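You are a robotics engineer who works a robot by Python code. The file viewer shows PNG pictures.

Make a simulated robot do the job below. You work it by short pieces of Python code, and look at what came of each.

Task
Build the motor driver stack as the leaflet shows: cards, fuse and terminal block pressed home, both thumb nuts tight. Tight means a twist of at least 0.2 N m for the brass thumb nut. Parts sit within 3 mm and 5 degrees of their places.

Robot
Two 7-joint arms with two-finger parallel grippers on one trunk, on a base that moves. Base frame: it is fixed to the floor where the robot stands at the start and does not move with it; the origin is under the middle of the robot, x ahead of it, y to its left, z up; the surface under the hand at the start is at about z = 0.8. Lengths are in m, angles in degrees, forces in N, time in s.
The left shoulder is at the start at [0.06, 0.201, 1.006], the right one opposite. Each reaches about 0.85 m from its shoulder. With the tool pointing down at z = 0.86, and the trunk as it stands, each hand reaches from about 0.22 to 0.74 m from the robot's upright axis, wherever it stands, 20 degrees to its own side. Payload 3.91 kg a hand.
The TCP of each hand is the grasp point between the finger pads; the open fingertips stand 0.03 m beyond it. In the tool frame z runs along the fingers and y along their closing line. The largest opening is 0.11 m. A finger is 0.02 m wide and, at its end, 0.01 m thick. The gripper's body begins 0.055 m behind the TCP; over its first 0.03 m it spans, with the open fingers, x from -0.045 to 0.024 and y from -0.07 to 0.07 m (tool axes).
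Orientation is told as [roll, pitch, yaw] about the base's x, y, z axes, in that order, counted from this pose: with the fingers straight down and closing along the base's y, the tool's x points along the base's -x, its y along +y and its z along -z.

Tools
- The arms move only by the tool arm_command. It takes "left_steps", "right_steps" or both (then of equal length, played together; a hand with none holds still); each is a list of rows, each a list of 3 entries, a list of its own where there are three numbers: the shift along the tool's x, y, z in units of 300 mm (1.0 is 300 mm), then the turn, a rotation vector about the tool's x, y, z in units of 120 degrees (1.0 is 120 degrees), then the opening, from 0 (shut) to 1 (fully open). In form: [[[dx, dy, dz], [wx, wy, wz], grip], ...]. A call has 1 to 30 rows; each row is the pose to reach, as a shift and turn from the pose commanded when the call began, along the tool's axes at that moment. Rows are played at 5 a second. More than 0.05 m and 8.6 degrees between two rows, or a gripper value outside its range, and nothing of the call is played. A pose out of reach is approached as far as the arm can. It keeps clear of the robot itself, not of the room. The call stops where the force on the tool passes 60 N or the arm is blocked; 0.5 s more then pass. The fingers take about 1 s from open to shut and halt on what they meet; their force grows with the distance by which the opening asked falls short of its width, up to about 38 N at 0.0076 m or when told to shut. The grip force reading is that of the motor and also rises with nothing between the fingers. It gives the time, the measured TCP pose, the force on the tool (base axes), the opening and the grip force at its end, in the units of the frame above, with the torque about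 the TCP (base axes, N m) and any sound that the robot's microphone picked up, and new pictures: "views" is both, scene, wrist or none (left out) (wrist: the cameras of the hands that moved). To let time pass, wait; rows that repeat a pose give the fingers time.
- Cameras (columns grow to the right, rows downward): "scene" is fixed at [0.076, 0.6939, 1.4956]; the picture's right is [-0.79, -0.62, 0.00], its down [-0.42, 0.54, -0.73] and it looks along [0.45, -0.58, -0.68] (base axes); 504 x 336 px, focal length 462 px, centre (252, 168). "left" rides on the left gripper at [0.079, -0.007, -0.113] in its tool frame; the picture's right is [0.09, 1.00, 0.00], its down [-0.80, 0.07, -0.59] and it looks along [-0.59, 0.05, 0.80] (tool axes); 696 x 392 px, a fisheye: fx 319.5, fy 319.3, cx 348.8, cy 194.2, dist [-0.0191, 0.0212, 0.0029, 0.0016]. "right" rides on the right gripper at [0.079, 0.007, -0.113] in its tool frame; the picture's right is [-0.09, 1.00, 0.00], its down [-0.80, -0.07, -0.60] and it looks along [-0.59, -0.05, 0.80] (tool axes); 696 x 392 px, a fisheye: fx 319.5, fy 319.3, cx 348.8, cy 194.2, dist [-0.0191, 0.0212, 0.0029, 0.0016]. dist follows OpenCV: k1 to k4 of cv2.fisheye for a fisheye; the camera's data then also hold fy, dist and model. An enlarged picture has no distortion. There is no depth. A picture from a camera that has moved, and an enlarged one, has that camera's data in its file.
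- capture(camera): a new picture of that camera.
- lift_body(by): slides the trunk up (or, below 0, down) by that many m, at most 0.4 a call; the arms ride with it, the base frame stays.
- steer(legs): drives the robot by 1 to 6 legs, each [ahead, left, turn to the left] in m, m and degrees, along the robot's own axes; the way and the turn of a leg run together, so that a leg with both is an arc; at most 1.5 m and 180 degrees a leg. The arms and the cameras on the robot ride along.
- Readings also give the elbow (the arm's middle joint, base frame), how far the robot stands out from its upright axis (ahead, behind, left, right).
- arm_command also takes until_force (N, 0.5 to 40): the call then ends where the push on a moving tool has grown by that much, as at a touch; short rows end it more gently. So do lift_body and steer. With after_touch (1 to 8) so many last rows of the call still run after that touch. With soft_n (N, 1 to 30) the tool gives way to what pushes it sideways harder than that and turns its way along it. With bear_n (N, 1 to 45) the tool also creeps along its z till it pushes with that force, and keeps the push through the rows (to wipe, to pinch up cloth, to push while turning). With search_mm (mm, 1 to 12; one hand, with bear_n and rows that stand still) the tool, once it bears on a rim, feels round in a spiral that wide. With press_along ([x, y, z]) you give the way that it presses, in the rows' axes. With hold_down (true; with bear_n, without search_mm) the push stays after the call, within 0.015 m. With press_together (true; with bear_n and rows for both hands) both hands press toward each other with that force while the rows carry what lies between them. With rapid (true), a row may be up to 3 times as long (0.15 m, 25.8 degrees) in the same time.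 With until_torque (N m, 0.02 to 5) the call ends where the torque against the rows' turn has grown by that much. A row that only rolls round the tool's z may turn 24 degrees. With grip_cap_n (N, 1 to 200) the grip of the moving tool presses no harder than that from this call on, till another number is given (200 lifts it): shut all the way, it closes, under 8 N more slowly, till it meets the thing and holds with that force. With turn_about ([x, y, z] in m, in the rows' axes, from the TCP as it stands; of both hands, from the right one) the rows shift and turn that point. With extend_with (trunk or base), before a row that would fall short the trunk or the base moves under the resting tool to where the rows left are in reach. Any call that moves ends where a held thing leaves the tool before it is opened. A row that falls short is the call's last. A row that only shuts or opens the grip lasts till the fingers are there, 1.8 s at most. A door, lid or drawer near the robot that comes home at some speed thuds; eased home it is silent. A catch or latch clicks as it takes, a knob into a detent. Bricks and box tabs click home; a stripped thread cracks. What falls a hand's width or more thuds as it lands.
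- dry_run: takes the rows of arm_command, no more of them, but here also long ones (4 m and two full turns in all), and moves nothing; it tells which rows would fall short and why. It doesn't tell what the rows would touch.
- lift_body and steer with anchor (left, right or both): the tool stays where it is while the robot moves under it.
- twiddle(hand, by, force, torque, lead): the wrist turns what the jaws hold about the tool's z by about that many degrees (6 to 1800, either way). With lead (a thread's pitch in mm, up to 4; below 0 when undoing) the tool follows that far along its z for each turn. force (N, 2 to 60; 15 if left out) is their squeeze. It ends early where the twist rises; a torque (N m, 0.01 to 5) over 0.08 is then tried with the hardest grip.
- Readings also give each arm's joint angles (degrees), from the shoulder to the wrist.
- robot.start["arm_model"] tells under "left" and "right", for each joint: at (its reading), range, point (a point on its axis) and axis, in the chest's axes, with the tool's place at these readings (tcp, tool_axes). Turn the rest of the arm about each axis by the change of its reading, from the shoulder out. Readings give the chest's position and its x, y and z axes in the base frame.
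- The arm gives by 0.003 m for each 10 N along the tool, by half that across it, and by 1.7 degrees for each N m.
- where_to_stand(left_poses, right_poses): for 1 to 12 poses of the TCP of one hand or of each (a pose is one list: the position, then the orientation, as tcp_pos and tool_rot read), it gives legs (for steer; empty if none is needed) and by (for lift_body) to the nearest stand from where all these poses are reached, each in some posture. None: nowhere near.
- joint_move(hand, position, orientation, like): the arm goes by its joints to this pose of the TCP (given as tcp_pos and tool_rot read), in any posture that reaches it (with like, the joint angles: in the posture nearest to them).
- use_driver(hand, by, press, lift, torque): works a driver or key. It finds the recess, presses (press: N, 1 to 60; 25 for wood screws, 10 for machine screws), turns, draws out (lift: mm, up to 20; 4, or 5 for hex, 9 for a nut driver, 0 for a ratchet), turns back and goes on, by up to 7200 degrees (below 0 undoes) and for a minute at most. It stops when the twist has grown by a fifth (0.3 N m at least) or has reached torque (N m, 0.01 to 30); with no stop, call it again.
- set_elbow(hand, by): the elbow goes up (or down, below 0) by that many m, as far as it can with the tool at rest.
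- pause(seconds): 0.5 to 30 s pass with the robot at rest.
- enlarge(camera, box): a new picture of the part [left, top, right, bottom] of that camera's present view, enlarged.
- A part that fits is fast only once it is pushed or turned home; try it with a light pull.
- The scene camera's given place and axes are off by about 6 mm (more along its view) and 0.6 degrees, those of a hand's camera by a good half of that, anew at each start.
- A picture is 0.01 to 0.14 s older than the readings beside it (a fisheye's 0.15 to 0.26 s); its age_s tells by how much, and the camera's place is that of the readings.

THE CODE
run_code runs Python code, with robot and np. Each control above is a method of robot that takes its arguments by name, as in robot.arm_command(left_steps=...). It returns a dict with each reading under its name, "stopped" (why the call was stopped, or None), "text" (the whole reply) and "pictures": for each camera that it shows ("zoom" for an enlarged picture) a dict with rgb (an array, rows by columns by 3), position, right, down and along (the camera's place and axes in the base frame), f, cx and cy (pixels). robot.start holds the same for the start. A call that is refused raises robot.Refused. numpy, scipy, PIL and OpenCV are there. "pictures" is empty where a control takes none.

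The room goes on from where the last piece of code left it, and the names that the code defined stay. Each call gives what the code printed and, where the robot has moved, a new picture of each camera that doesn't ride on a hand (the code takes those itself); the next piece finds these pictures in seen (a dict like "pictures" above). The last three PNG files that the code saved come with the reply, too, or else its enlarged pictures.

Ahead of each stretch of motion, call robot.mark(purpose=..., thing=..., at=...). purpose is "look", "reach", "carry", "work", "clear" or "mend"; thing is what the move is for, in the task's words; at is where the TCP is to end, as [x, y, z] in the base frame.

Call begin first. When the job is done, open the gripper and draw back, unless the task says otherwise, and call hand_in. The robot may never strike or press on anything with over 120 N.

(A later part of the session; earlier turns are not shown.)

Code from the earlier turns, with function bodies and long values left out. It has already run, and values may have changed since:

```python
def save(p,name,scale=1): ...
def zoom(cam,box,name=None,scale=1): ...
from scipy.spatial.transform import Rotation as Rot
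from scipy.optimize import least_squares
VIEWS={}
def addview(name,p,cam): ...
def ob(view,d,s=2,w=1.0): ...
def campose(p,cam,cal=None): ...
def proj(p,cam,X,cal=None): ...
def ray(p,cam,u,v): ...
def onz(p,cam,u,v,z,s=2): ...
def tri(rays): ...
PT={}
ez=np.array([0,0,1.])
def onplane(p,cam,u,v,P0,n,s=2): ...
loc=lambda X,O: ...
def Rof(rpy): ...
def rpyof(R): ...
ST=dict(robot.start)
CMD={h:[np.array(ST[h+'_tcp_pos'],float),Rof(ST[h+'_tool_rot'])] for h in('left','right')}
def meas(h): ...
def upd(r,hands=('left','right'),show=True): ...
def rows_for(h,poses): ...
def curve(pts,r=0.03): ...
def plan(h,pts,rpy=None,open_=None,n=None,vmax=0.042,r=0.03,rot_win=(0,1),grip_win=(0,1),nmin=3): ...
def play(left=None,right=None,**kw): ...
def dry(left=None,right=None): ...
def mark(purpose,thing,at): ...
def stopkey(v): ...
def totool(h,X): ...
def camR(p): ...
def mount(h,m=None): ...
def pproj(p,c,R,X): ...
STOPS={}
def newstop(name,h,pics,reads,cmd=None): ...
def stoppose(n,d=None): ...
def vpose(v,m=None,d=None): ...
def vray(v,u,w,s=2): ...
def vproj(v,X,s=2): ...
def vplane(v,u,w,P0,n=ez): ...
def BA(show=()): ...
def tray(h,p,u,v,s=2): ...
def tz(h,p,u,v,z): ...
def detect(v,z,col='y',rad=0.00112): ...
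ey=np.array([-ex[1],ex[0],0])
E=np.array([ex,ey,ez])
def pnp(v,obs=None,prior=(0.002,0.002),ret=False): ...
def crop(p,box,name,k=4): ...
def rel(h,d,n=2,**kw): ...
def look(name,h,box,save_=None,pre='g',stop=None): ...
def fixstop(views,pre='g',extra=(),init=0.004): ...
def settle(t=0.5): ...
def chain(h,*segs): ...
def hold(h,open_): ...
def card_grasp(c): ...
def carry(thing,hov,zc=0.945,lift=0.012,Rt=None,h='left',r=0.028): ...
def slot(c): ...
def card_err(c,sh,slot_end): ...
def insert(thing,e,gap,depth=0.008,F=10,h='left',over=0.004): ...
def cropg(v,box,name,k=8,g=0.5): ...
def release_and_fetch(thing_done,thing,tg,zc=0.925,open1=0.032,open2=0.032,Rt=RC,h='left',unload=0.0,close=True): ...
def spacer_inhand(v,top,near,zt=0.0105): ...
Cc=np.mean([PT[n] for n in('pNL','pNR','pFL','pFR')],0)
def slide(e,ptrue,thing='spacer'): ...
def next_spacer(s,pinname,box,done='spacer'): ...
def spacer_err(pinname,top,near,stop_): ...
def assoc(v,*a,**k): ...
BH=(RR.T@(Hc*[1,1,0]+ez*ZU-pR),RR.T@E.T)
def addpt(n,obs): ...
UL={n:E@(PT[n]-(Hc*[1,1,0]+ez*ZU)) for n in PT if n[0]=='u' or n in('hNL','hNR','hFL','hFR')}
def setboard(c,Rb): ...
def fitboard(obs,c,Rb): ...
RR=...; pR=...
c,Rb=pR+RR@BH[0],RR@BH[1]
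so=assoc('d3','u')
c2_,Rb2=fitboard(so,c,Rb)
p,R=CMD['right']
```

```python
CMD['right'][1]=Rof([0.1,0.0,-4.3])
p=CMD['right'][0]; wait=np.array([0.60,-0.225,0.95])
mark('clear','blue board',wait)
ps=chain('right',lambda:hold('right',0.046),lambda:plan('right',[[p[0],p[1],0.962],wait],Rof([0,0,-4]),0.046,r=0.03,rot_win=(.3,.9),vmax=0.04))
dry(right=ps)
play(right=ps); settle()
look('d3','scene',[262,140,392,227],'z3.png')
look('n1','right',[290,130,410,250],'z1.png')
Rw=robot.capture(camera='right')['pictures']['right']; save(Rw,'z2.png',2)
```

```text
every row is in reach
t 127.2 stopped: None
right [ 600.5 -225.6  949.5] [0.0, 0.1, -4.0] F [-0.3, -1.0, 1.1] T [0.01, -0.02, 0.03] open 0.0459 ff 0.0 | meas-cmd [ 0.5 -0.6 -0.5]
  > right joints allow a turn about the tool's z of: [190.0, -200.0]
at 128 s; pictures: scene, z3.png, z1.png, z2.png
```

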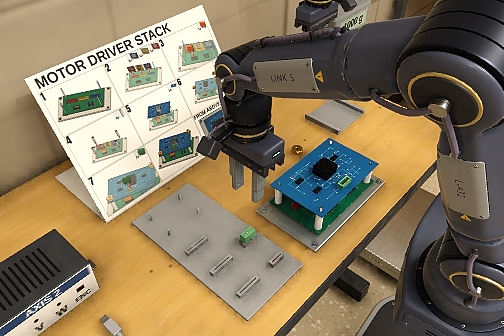

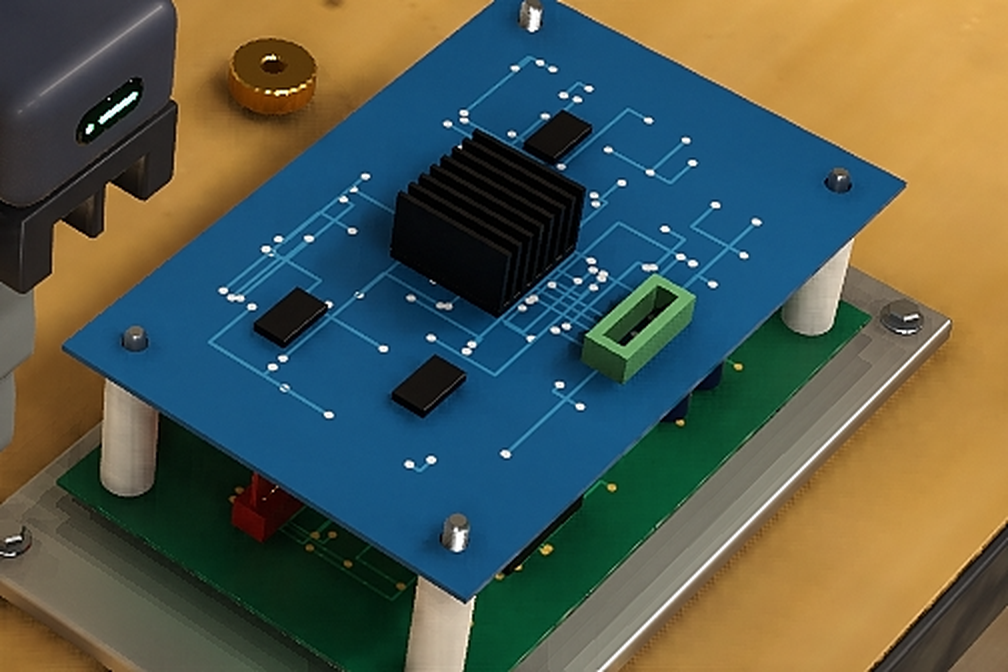

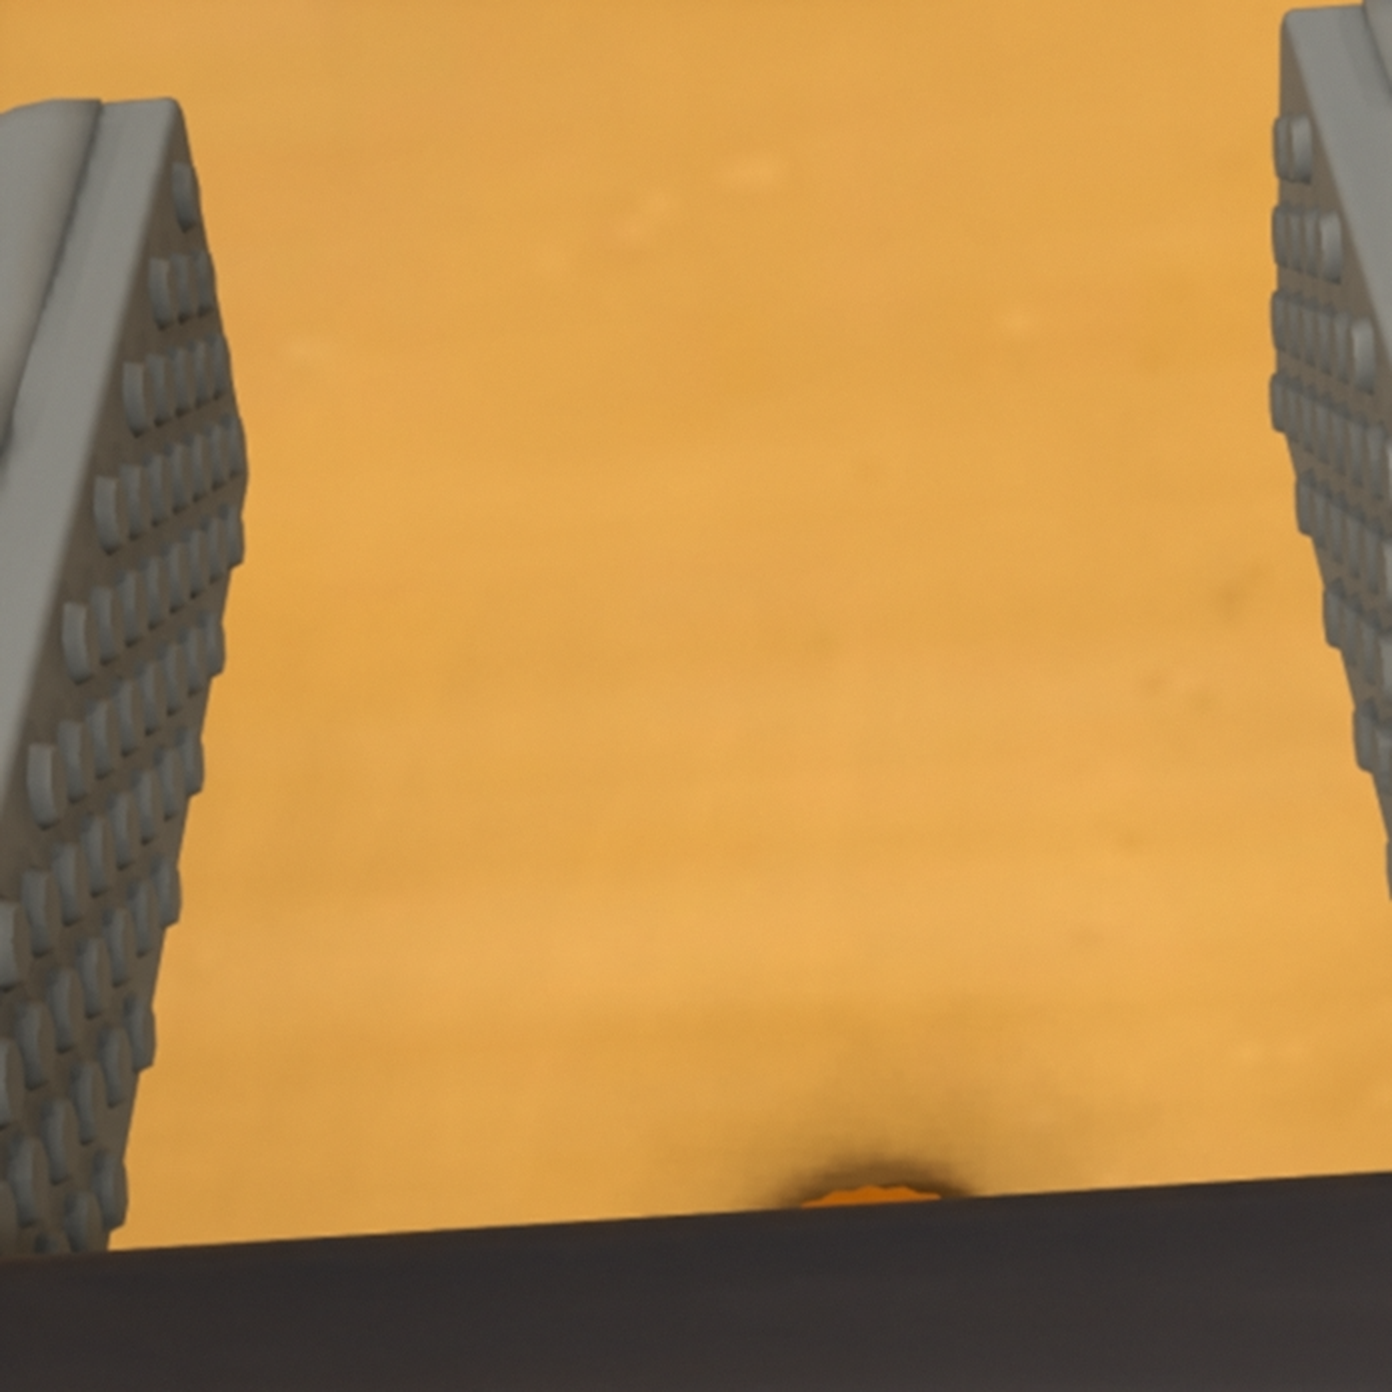

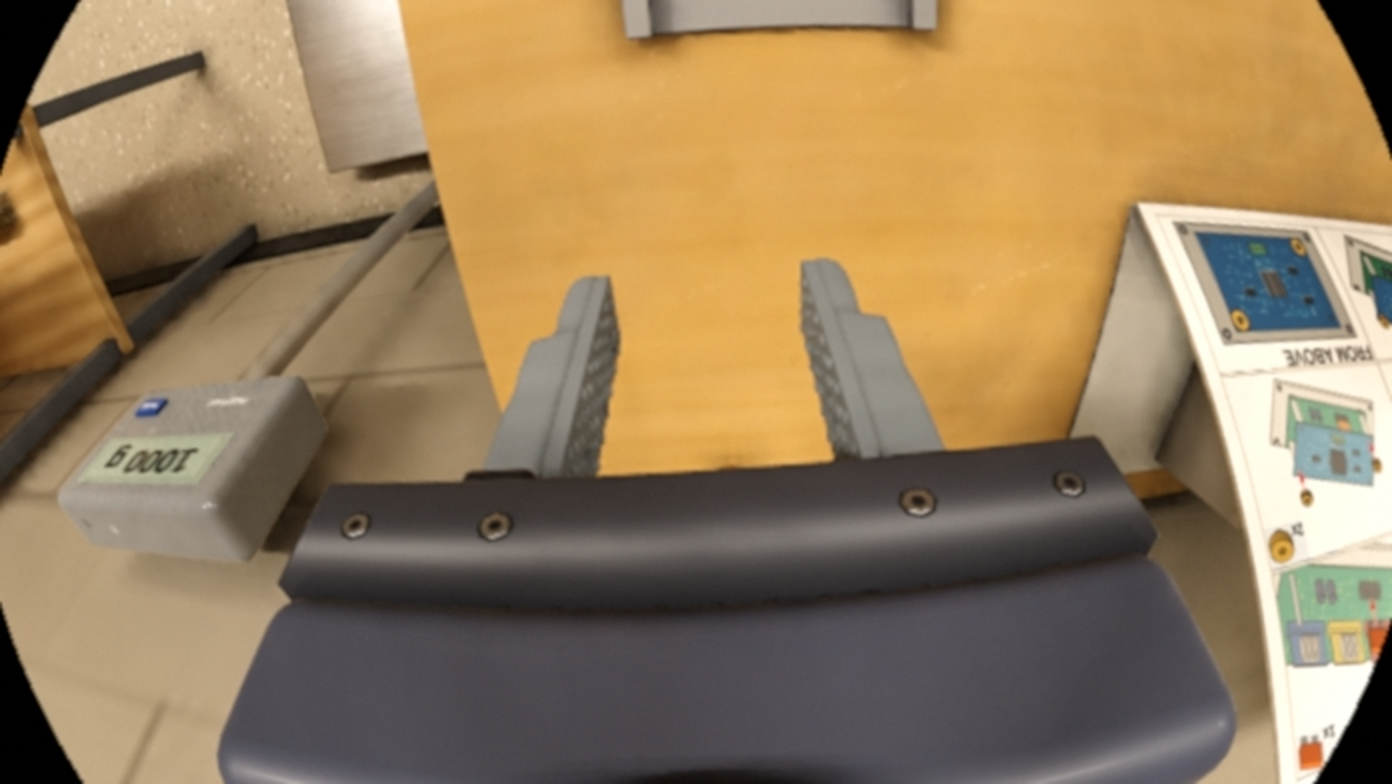

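```python
cB=Cc*[1,1,0]+ez*0.8685; setboard(cB,E.T); so=assoc('d3','u'); print(pnp('d3',so))
def fitboard2(obs,c,Rb,sp):
    def res(d):
        Rn=Rot.from_rotvec(d[3:]).as_matrix()@Rb
        return np.concatenate([(vproj(o[0],c+d[:3]+Rn@UL[o[1]],1)[0]-o[2:4])*o[4]/0.4 for o in obs]+[d/np.array(sp)])
    q=least_squares(res,np.zeros(6),x_scale=1e-3,loss='soft_l1'); return c+q.x[:3],Rot.from_rotvec(q.x[3:]).as_matrix()@Rb
cB,RB=fitboard2(so,cB,E.T,[.0005,.0005,.0005,.0002,.0002,.005]); setboard(cB,RB); print(loc(cB,Cc),cB,np.round(Rot.from_matrix(E@RB).as_rotvec(degrees=True),2),pnp('d3',so))
n1=PT['nut1']; print(n1,'dia',np.linalg.norm(vplane('zr2',1196,668,n1[2])-vplane('zr2',1298,664,n1[2])))
look('d4','scene',[255,125,339,181],'z1.png')
print(loc(vplane('d4',504,296,n1[2]),n1))
look('n2s','scene',[215,40,299,96],'z2.png');
```

```text
(42, array([-0.02,  0.47]), array([0.24, 0.1 ]))
[ 0.2 -0.2 -5.1] [0.36837799 0.0820356  0.86862052] [-0.    0.   -0.13] (42, array([-0.,  0.]), array([0.08, 0.09]))
[ 0.49033847 -0.00495753  0.81244123] dia 0.025095922348582624
[-2.4  3.8  0. ]
at 128 s; pictures: z1.png, z2.png
```

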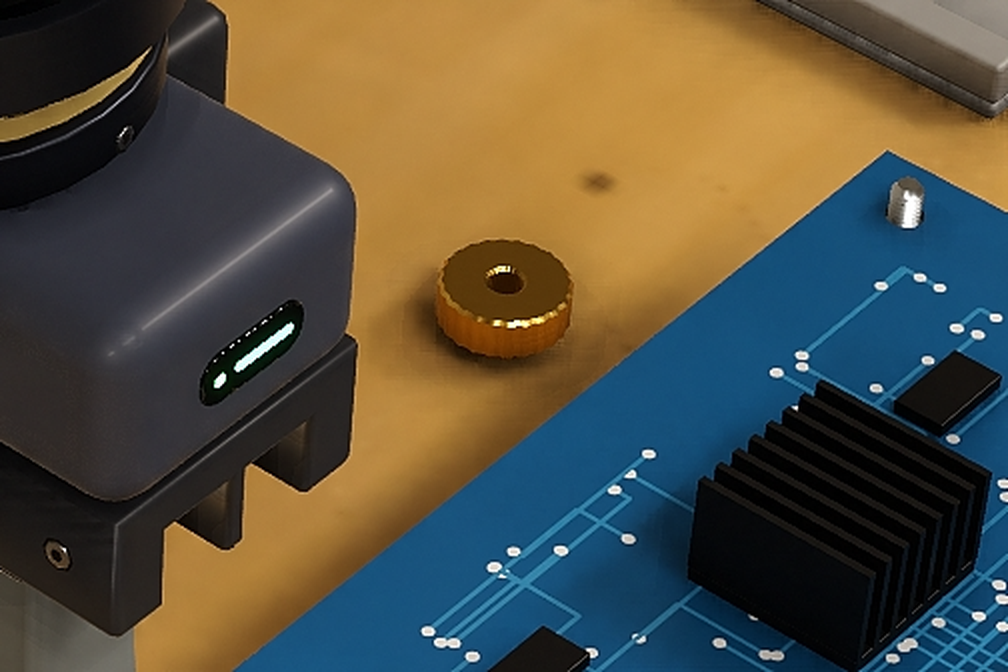

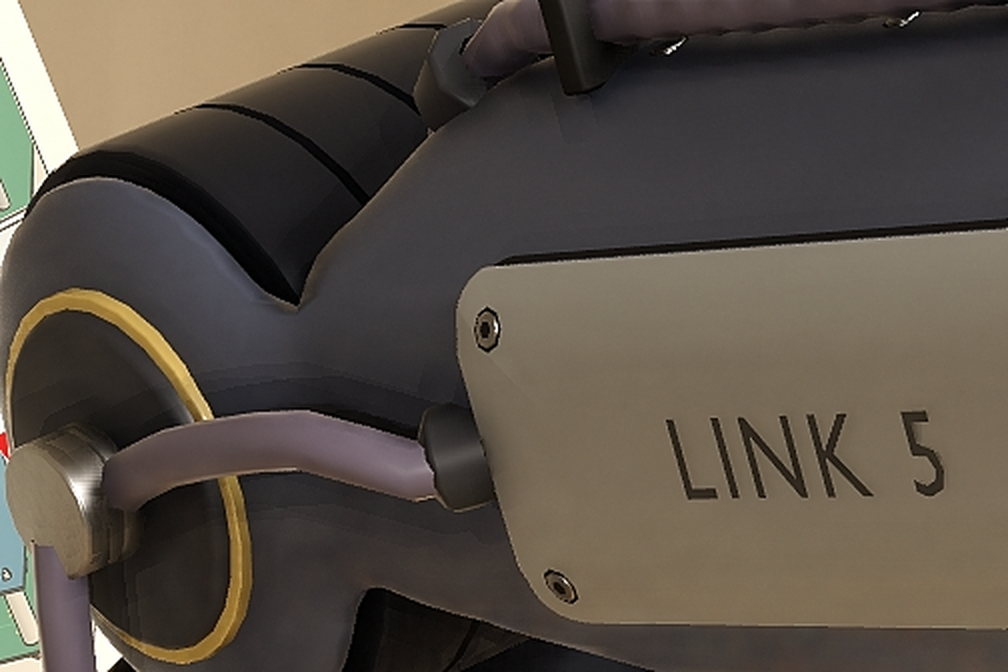

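```python
hov=n1*[1,1,0]+ez*0.857-np.array([0.0003,0.0005,0])
mark('reach','brass thumb nut',n1*[1,1,0]+ez*0.8325)
ps=plan('left',[hov*[1,1,0]+ez*0.945,hov],Rof([0,-0.1,-94]),0.044,r=0.05,grip_win=(0,.7),vmax=0.04)
dry(left=ps); play(left=ps); settle()
look('d1','left',[290,80,410,200],'z1.png'); look('d2','left',[60,0,300,200],'z2.png',stop='d1');
```

```text
every row is in reach
t 130.8 stopped: None
left [490.4  -5.9 857. ] [0.0, 0.1, -94.0] F [0.5, 0.0, 0.2] T [0.0, -0.01, -0.01] open 0.0437 ff 0.0 | meas-cmd [ 0.4 -0.4  0. ]
  > left joints allow a turn about the tool's z of: [140.0, -280.0]
at 131 s; pictures: scene, z1.png, z2.png
```

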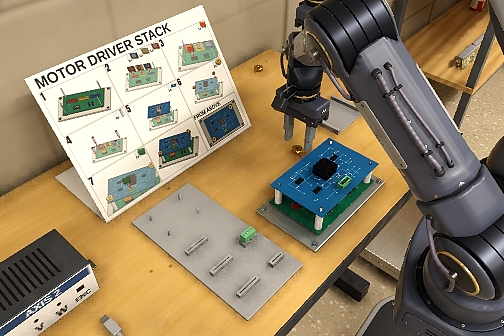

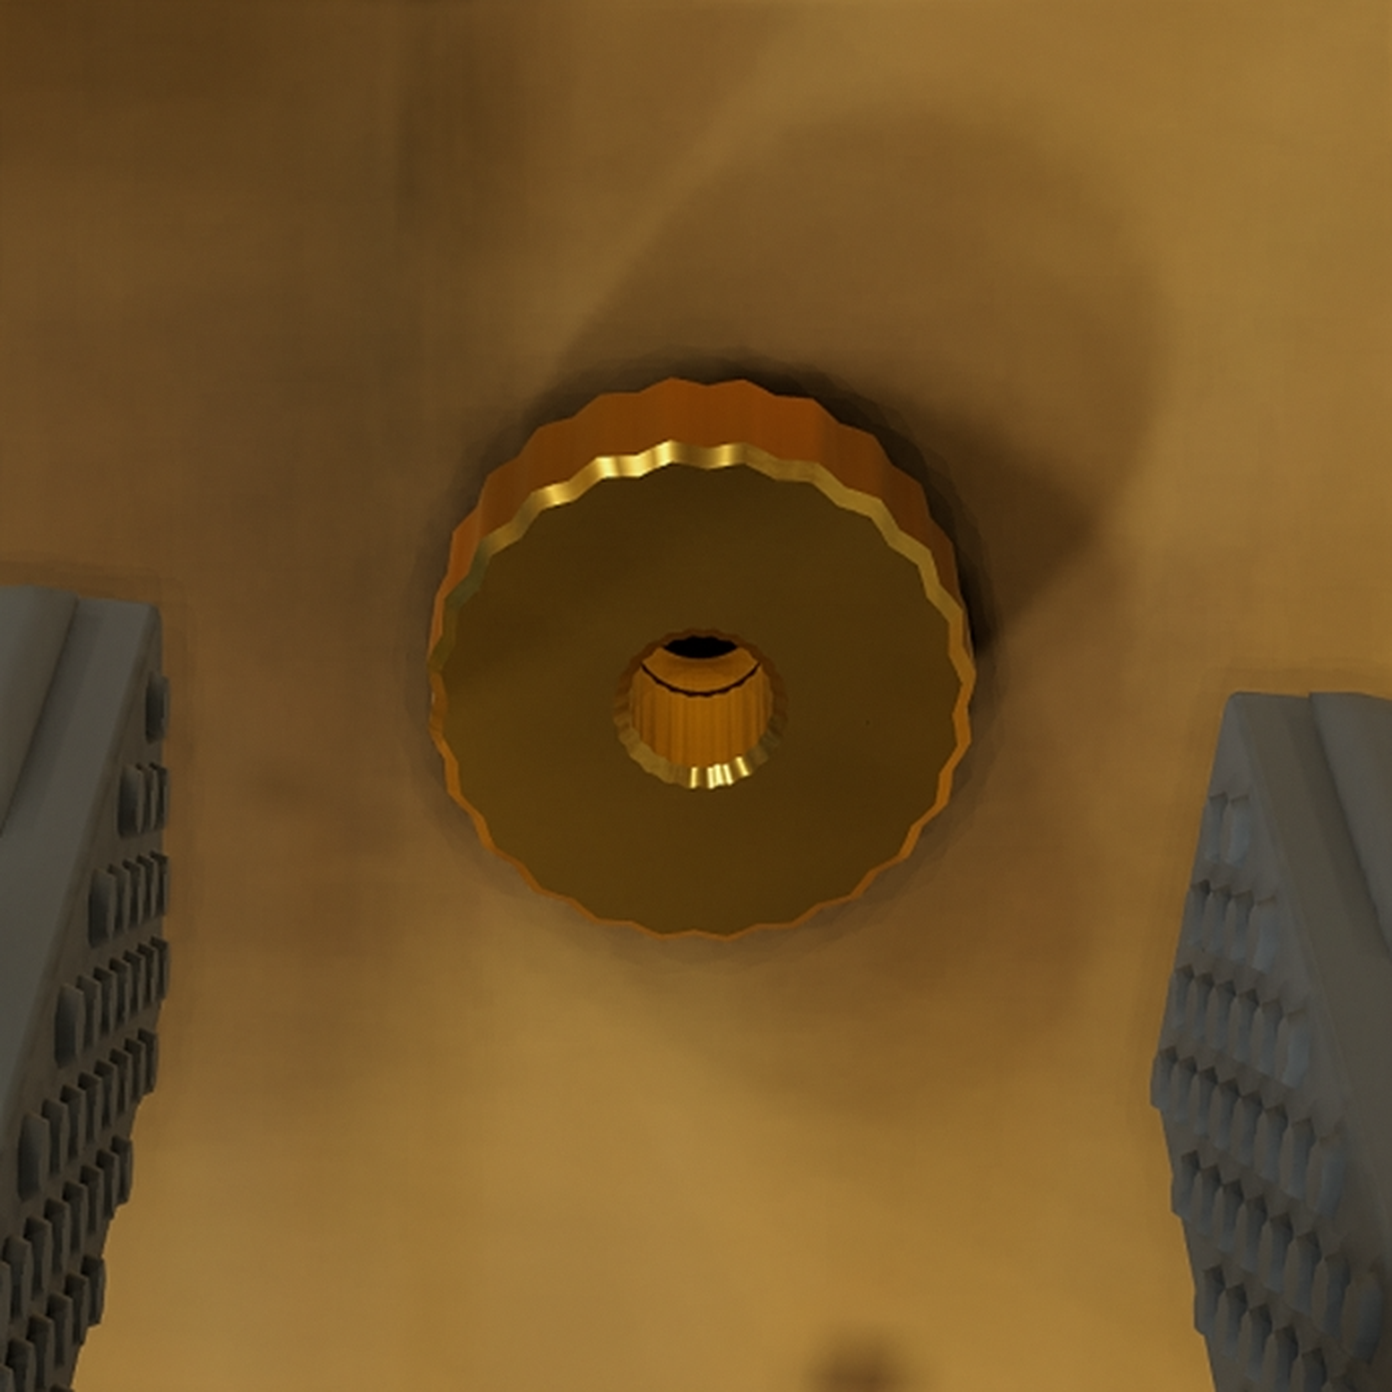

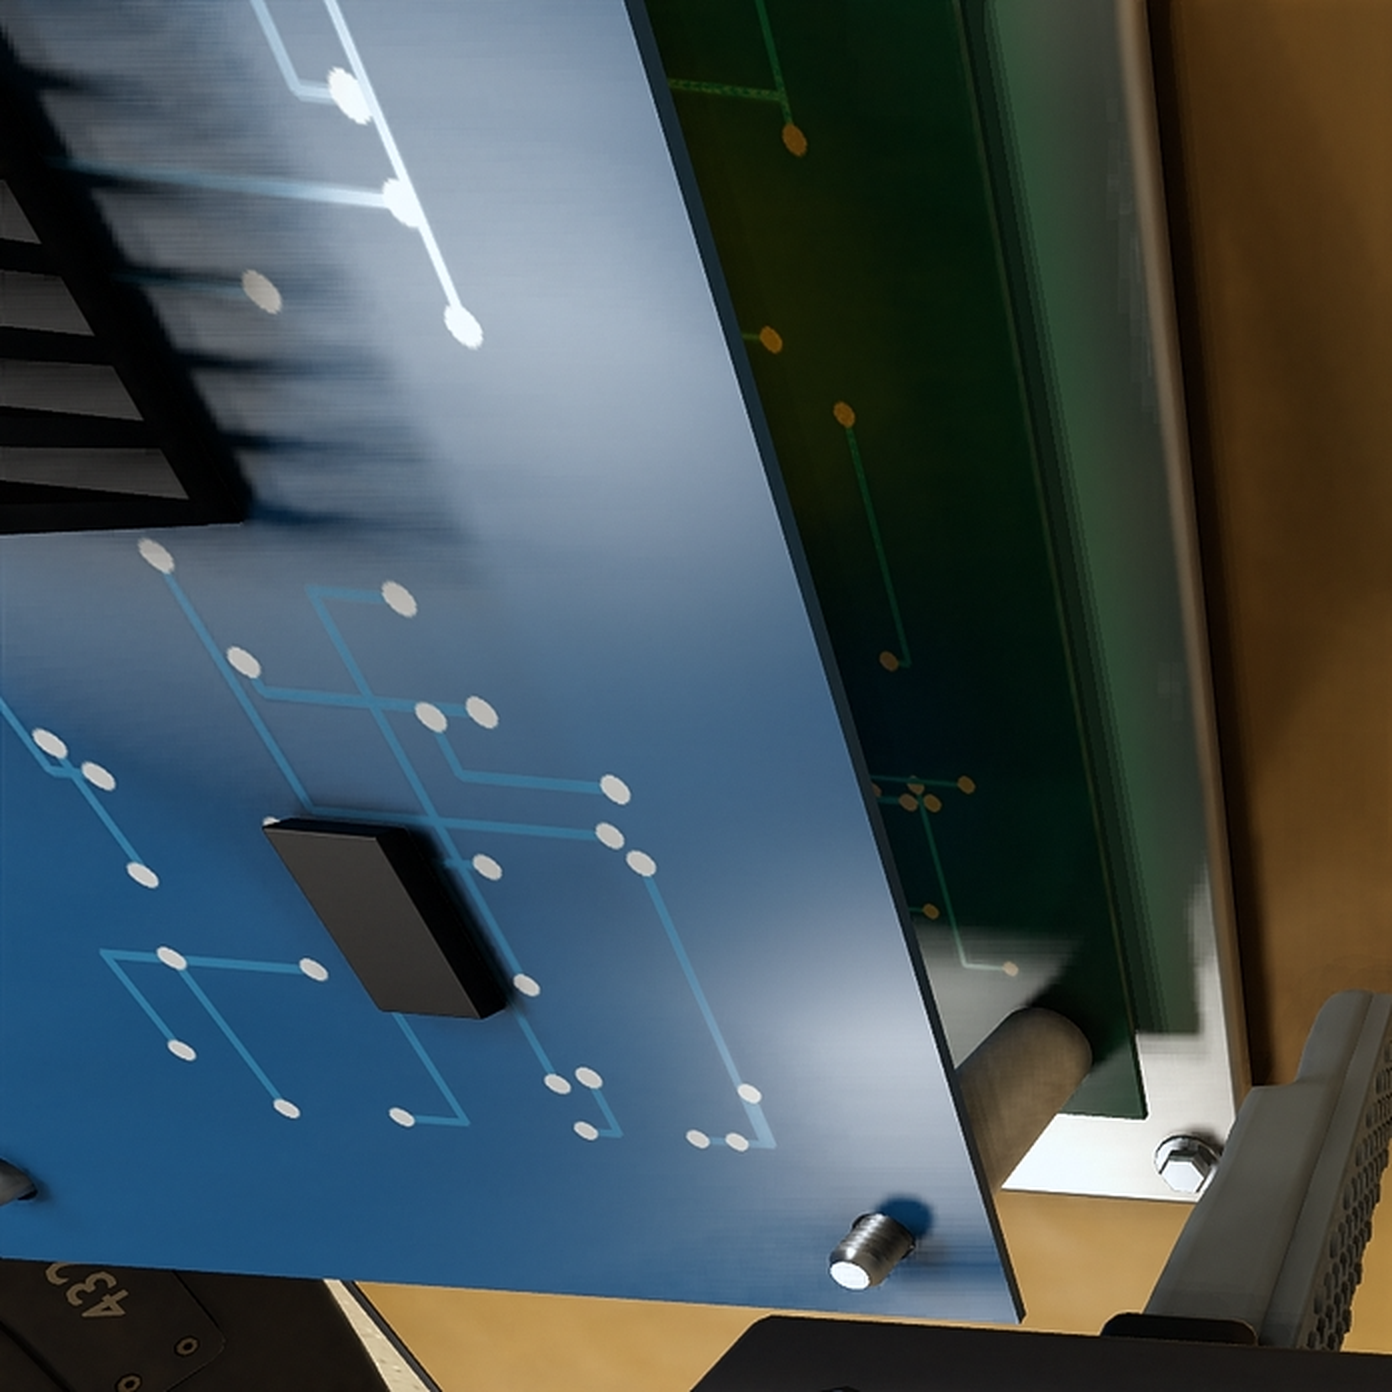

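```python
p,R=fixstop(['d2'],'u',extra=[('d1','nut1',700,710),('d2','pFR',849,1275)])
print('nut in tool',np.round(R.T@(vplane('d1',700,710,n1[2])-p)*1000,2),'world',vplane('d1',700,710,n1[2]))
print('dia',np.linalg.norm(vplane('d1',428,670,n1[2]-.0007)-vplane('d1',976,688,n1[2]-.0007)))
c_=vplane('d1',700,710,n1[2]); print('side',loc(vplane('d1',672,440,c_+ey*.0125,ey),c_),loc(vplane('d1',672,378,c_+ey*.0125,ey),c_))
look('d5','left',[180,150,270,215],'z1.png',stop='d1')
look('n2s','scene',[215,40,299,96],'z2.png');
```

```text
d1 21 rms 0.66 tcp [489.47  -5.16 855.81] [  0.06   0.19 -94.09] cmd-true [ 0.57 -0.3   1.19]
nut in tool [ 0.12  0.83 43.37] world [ 0.49035698 -0.0049491   0.81244123]
dia 0.02577268633853686
side [-2.4 12.5 -1.5] [-2.4 12.5 -9.1]
at 131 s; pictures: z1.png, z2.png
```

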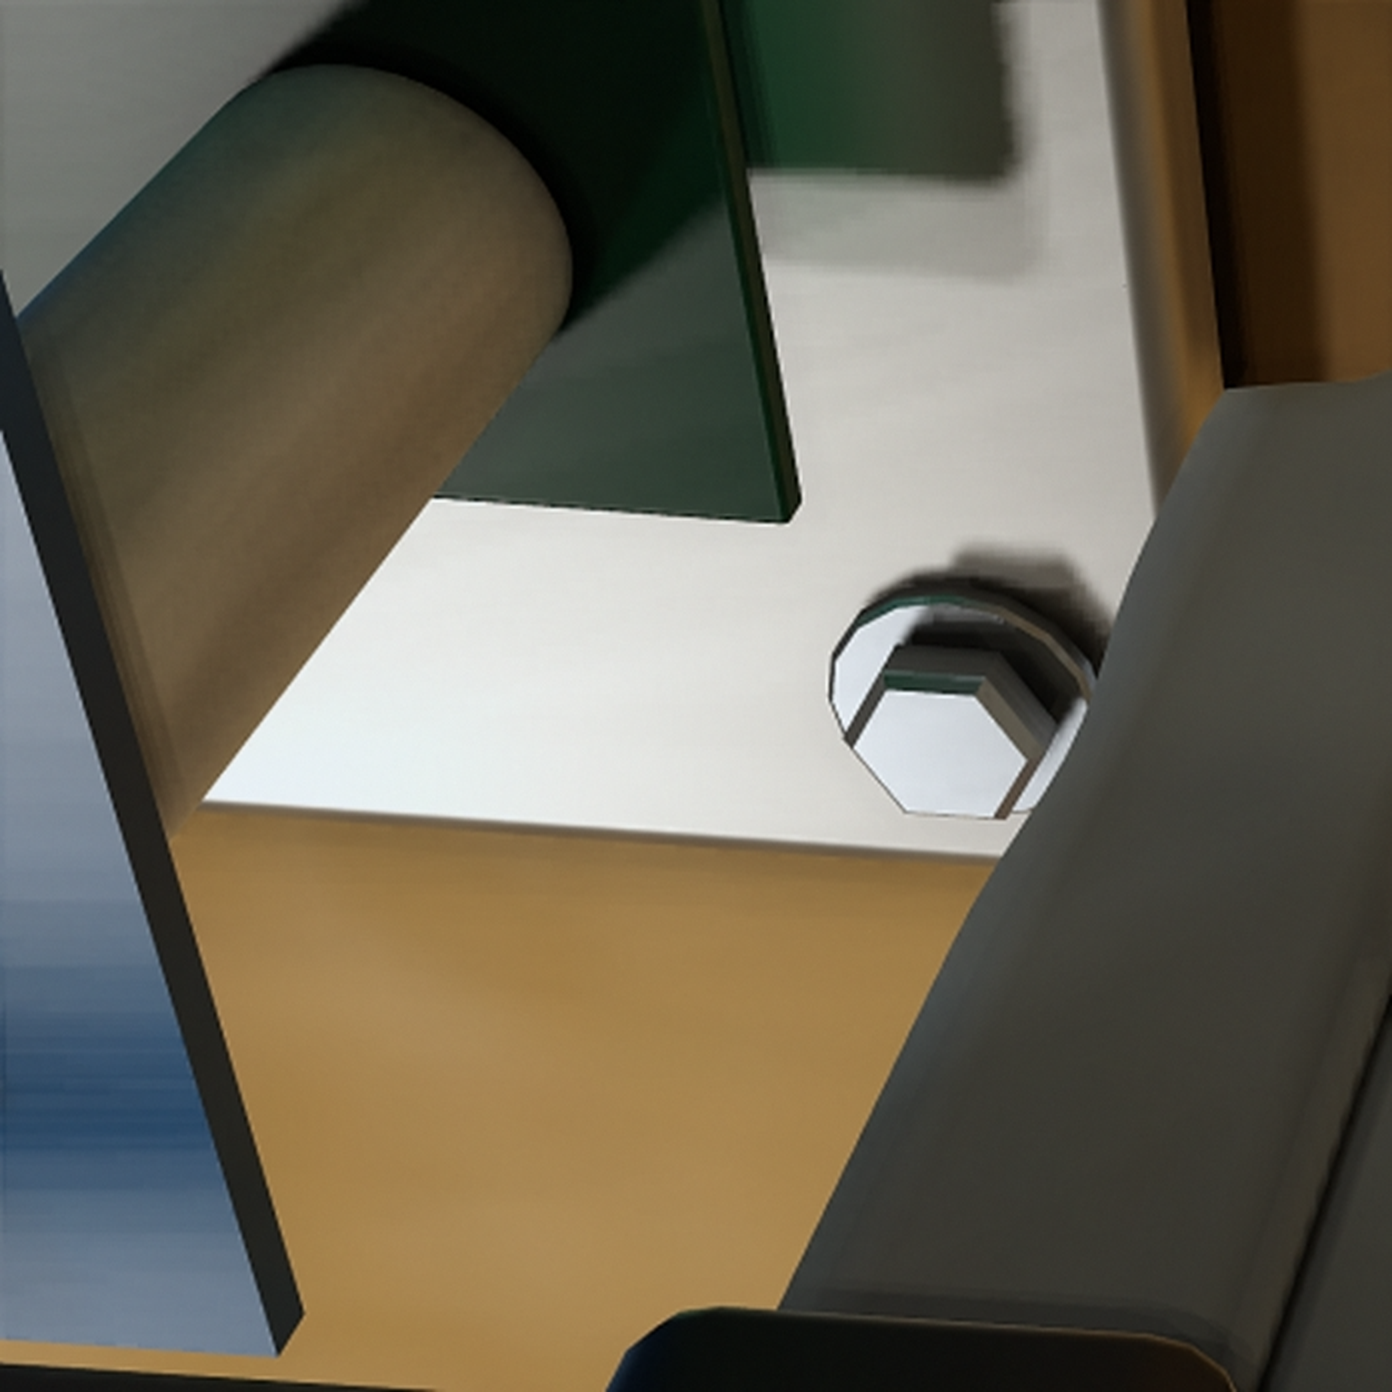

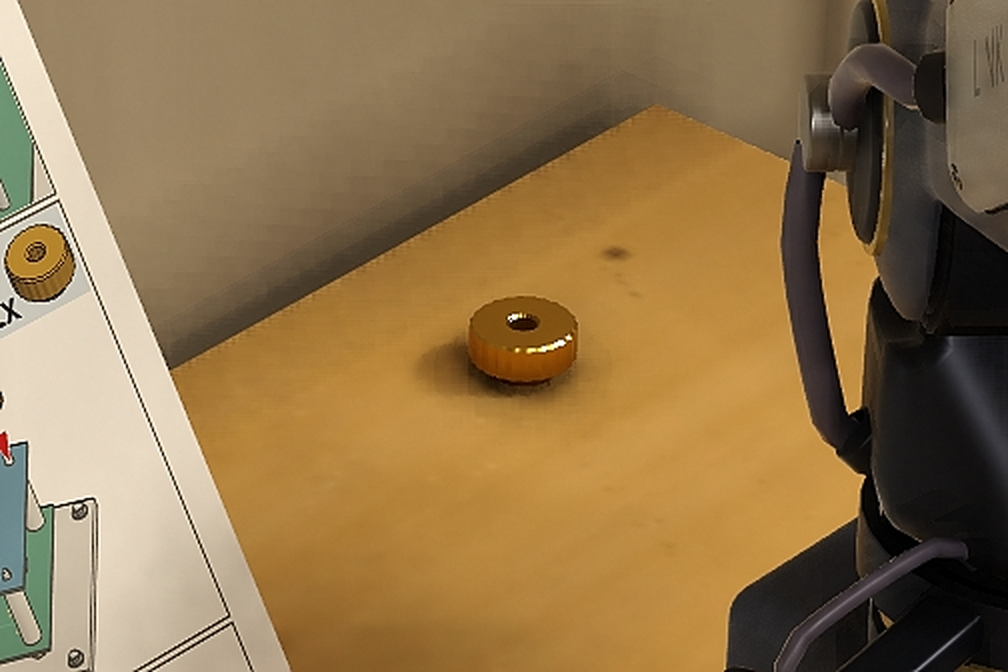

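```python
PT['nut2']=vplane('n2s',523,321,n1[2]); print('nut2',PT['nut2'],vplane('zl4',959,1166,n1[2]))
look('d5','left',[130,150,230,230],'z2.png',stop='d1')
CMD['left']=[p.copy(),CMD['left'][1]]
tg=p+R@np.array([0.00012,0.00083,0.0233])
mark('reach','brass thumb nut',tg)
ps=chain('left',lambda:plan('left',[tg],None,0.036,n=4),lambda:hold('left',0))
play(left=ps); settle()
look('e1','left',[290,90,410,210],'z1.png');
```

```text
nut2 [ 0.77892072 -0.23674633  0.81244123] [ 0.77888738 -0.23711044  0.81244123]
t 132.9 stopped: None
left [489.9  -3.7 831.9] [-0.2, 0.2, -94.2] F [-0.2, -1.0, 0.7] T [-0.02, 0.0, 0.0] open 0.0243 ff 37.9 | meas-cmd [-0.4  1.3 -0.6]
  > left joints allow a turn about the tool's z of: [140.0, -280.0]
at 133 s; pictures: scene, z2.png, z1.png
```

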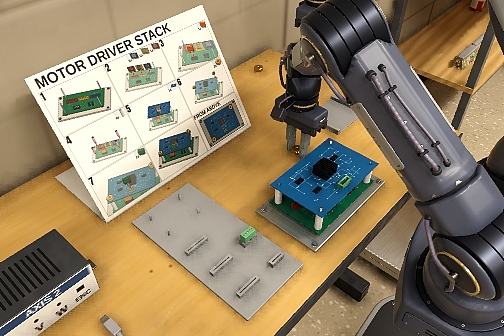

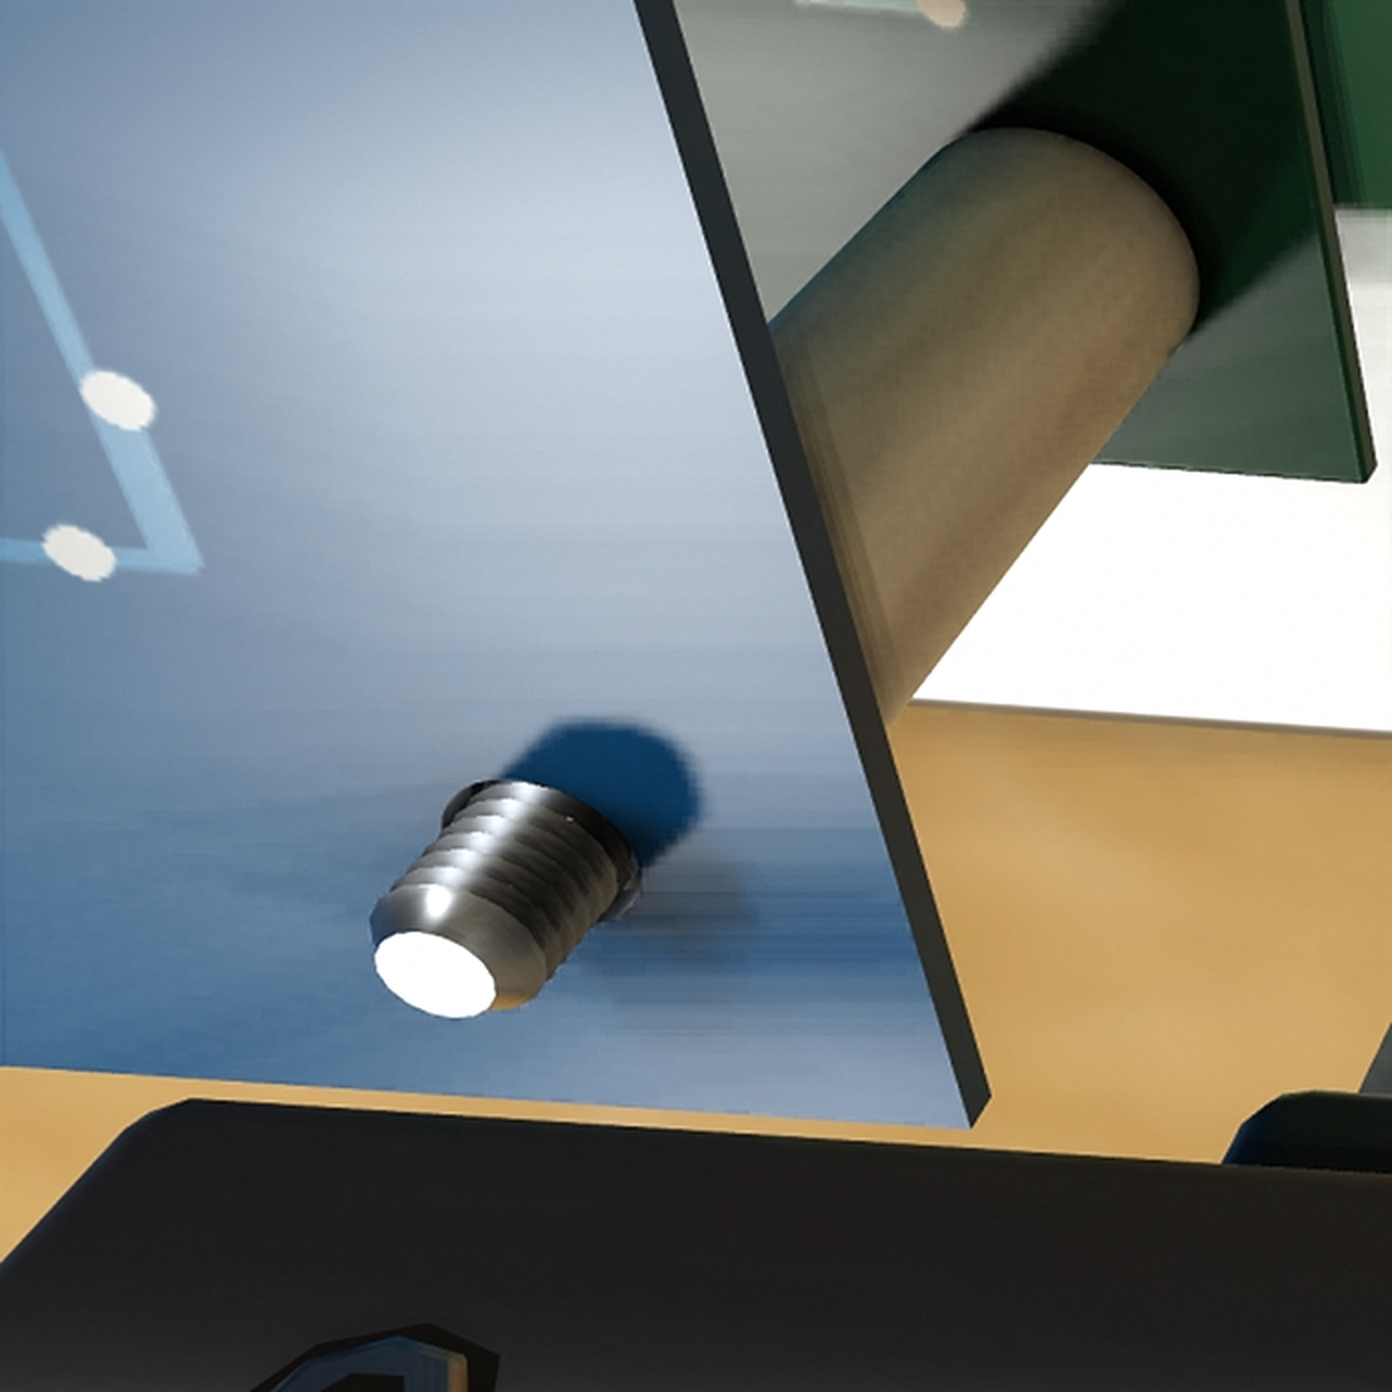

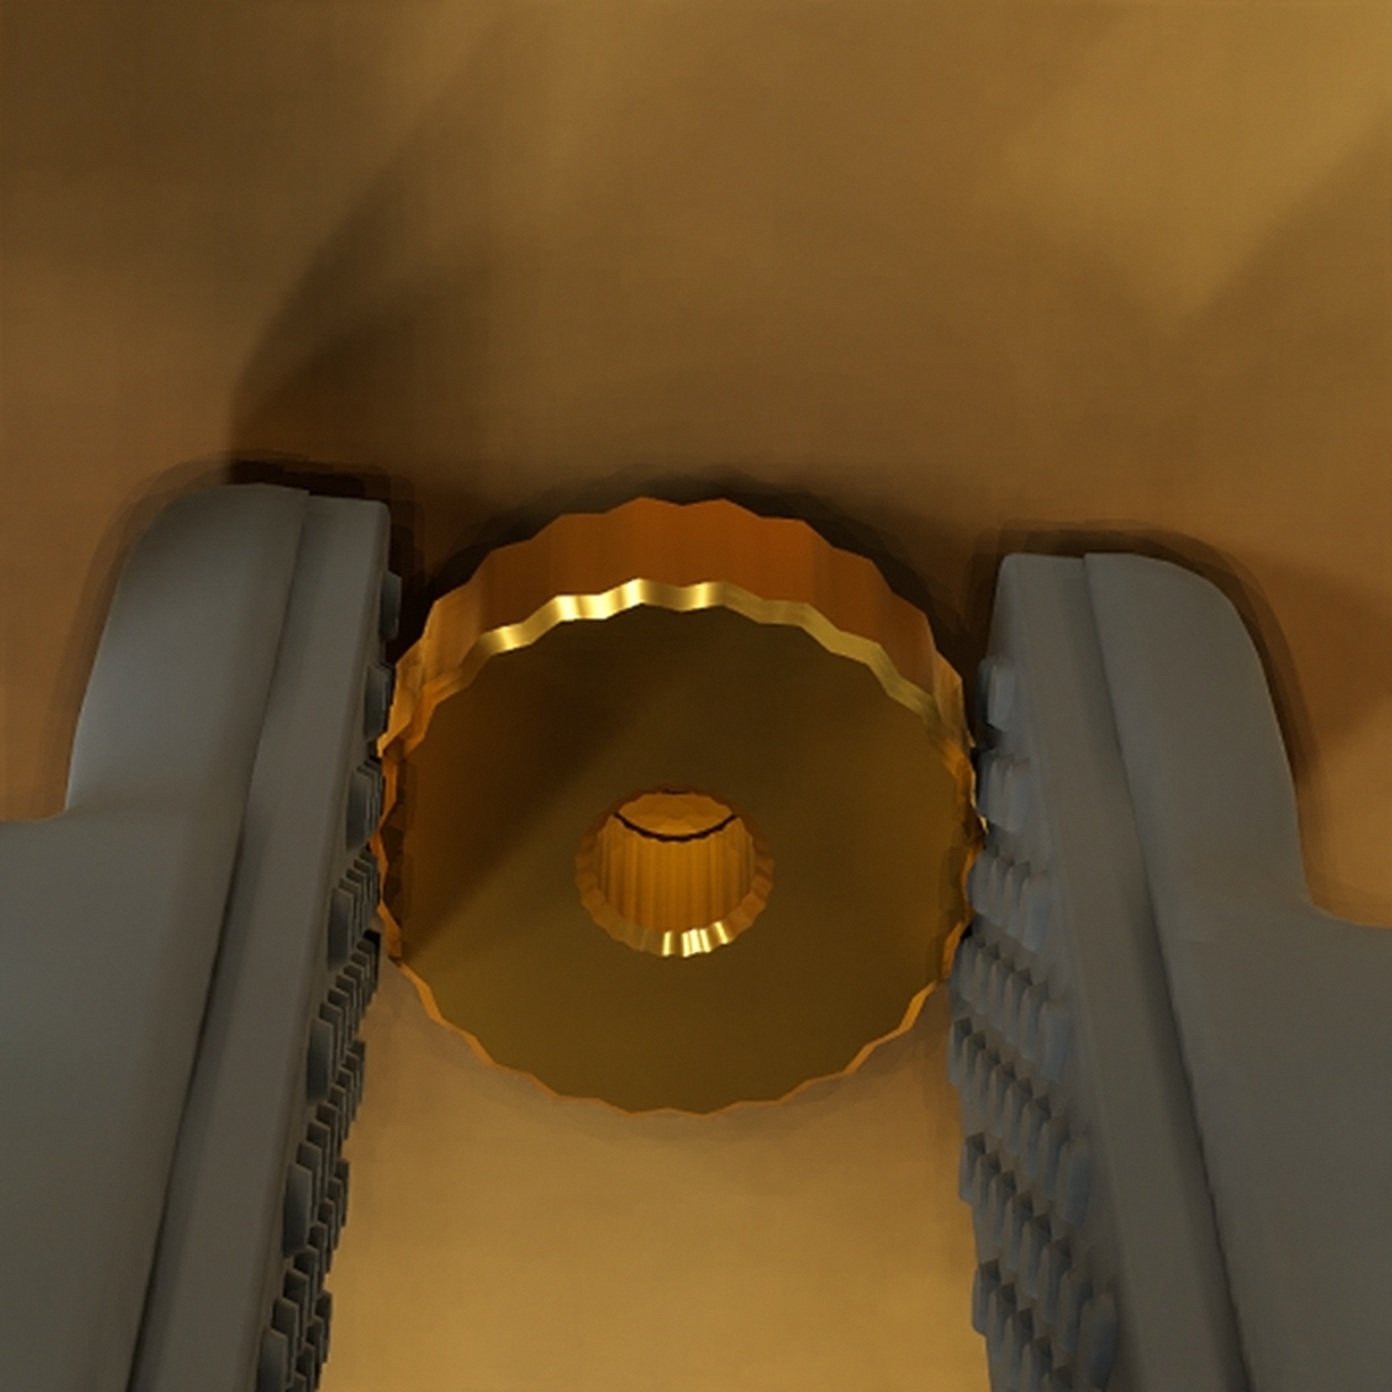

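```python
pin=PT['pFR']; cc,_=vray('d5',497,837); nrm=(cc-pin)*[1,1,0]; nrm/=np.linalg.norm(nrm)
print('crests',[np.round((vplane('d5',u,v,pin+nrm*.0025,nrm)-pin)[2]*1000,2) for u,v in [(467,877),(478,856),(489,836),(500,816),(511,797)]])
NT=tz('left',VIEWS['e1']['p'],675,874,0.0201); print('nut top in tool',np.round(NT*1000,2))
hov=PT['pNL']+ez*(0.0325+0.003)
carry('brass thumb nut',hov,zc=0.948,Rt=Rof([0,-0.1,20]),r=0.028)
look('d1','left',[290,90,410,210],'z1.png'); look('d2','left',[60,20,360,240],'z2.png',stop='d1'); p,R=fixstop(['d2'],'u')
look('d3','scene',[280,165,364,221],'z3.png');
```

```text
crests [np.float64(-2.22), np.float64(-3.26), np.float64(-4.28), np.float64(-5.32), np.float64(-6.32)]
nut top in tool [-1.36 -0.04 20.1 ]
t 139.7 stopped: None
left [326.8 170.3 911.2] [0.6, 0.0, 19.8] F [0.2, 0.1, -0.1] T [0.01, -0.01, 0.0] open 0.0243 ff 38.5 | meas-cmd [ 1.4 -0.1  0.7]
  > left joints allow a turn about the tool's z of: [230.0, -210.0]
d1 43 rms 0.32 tcp [326.06 171.47 911.65] [ 0.57  0.08 19.82] cmd-true [-0.65 -1.09 -1.16]
at 140 s; pictures: scene, z1.png, z2.png, z3.png
```

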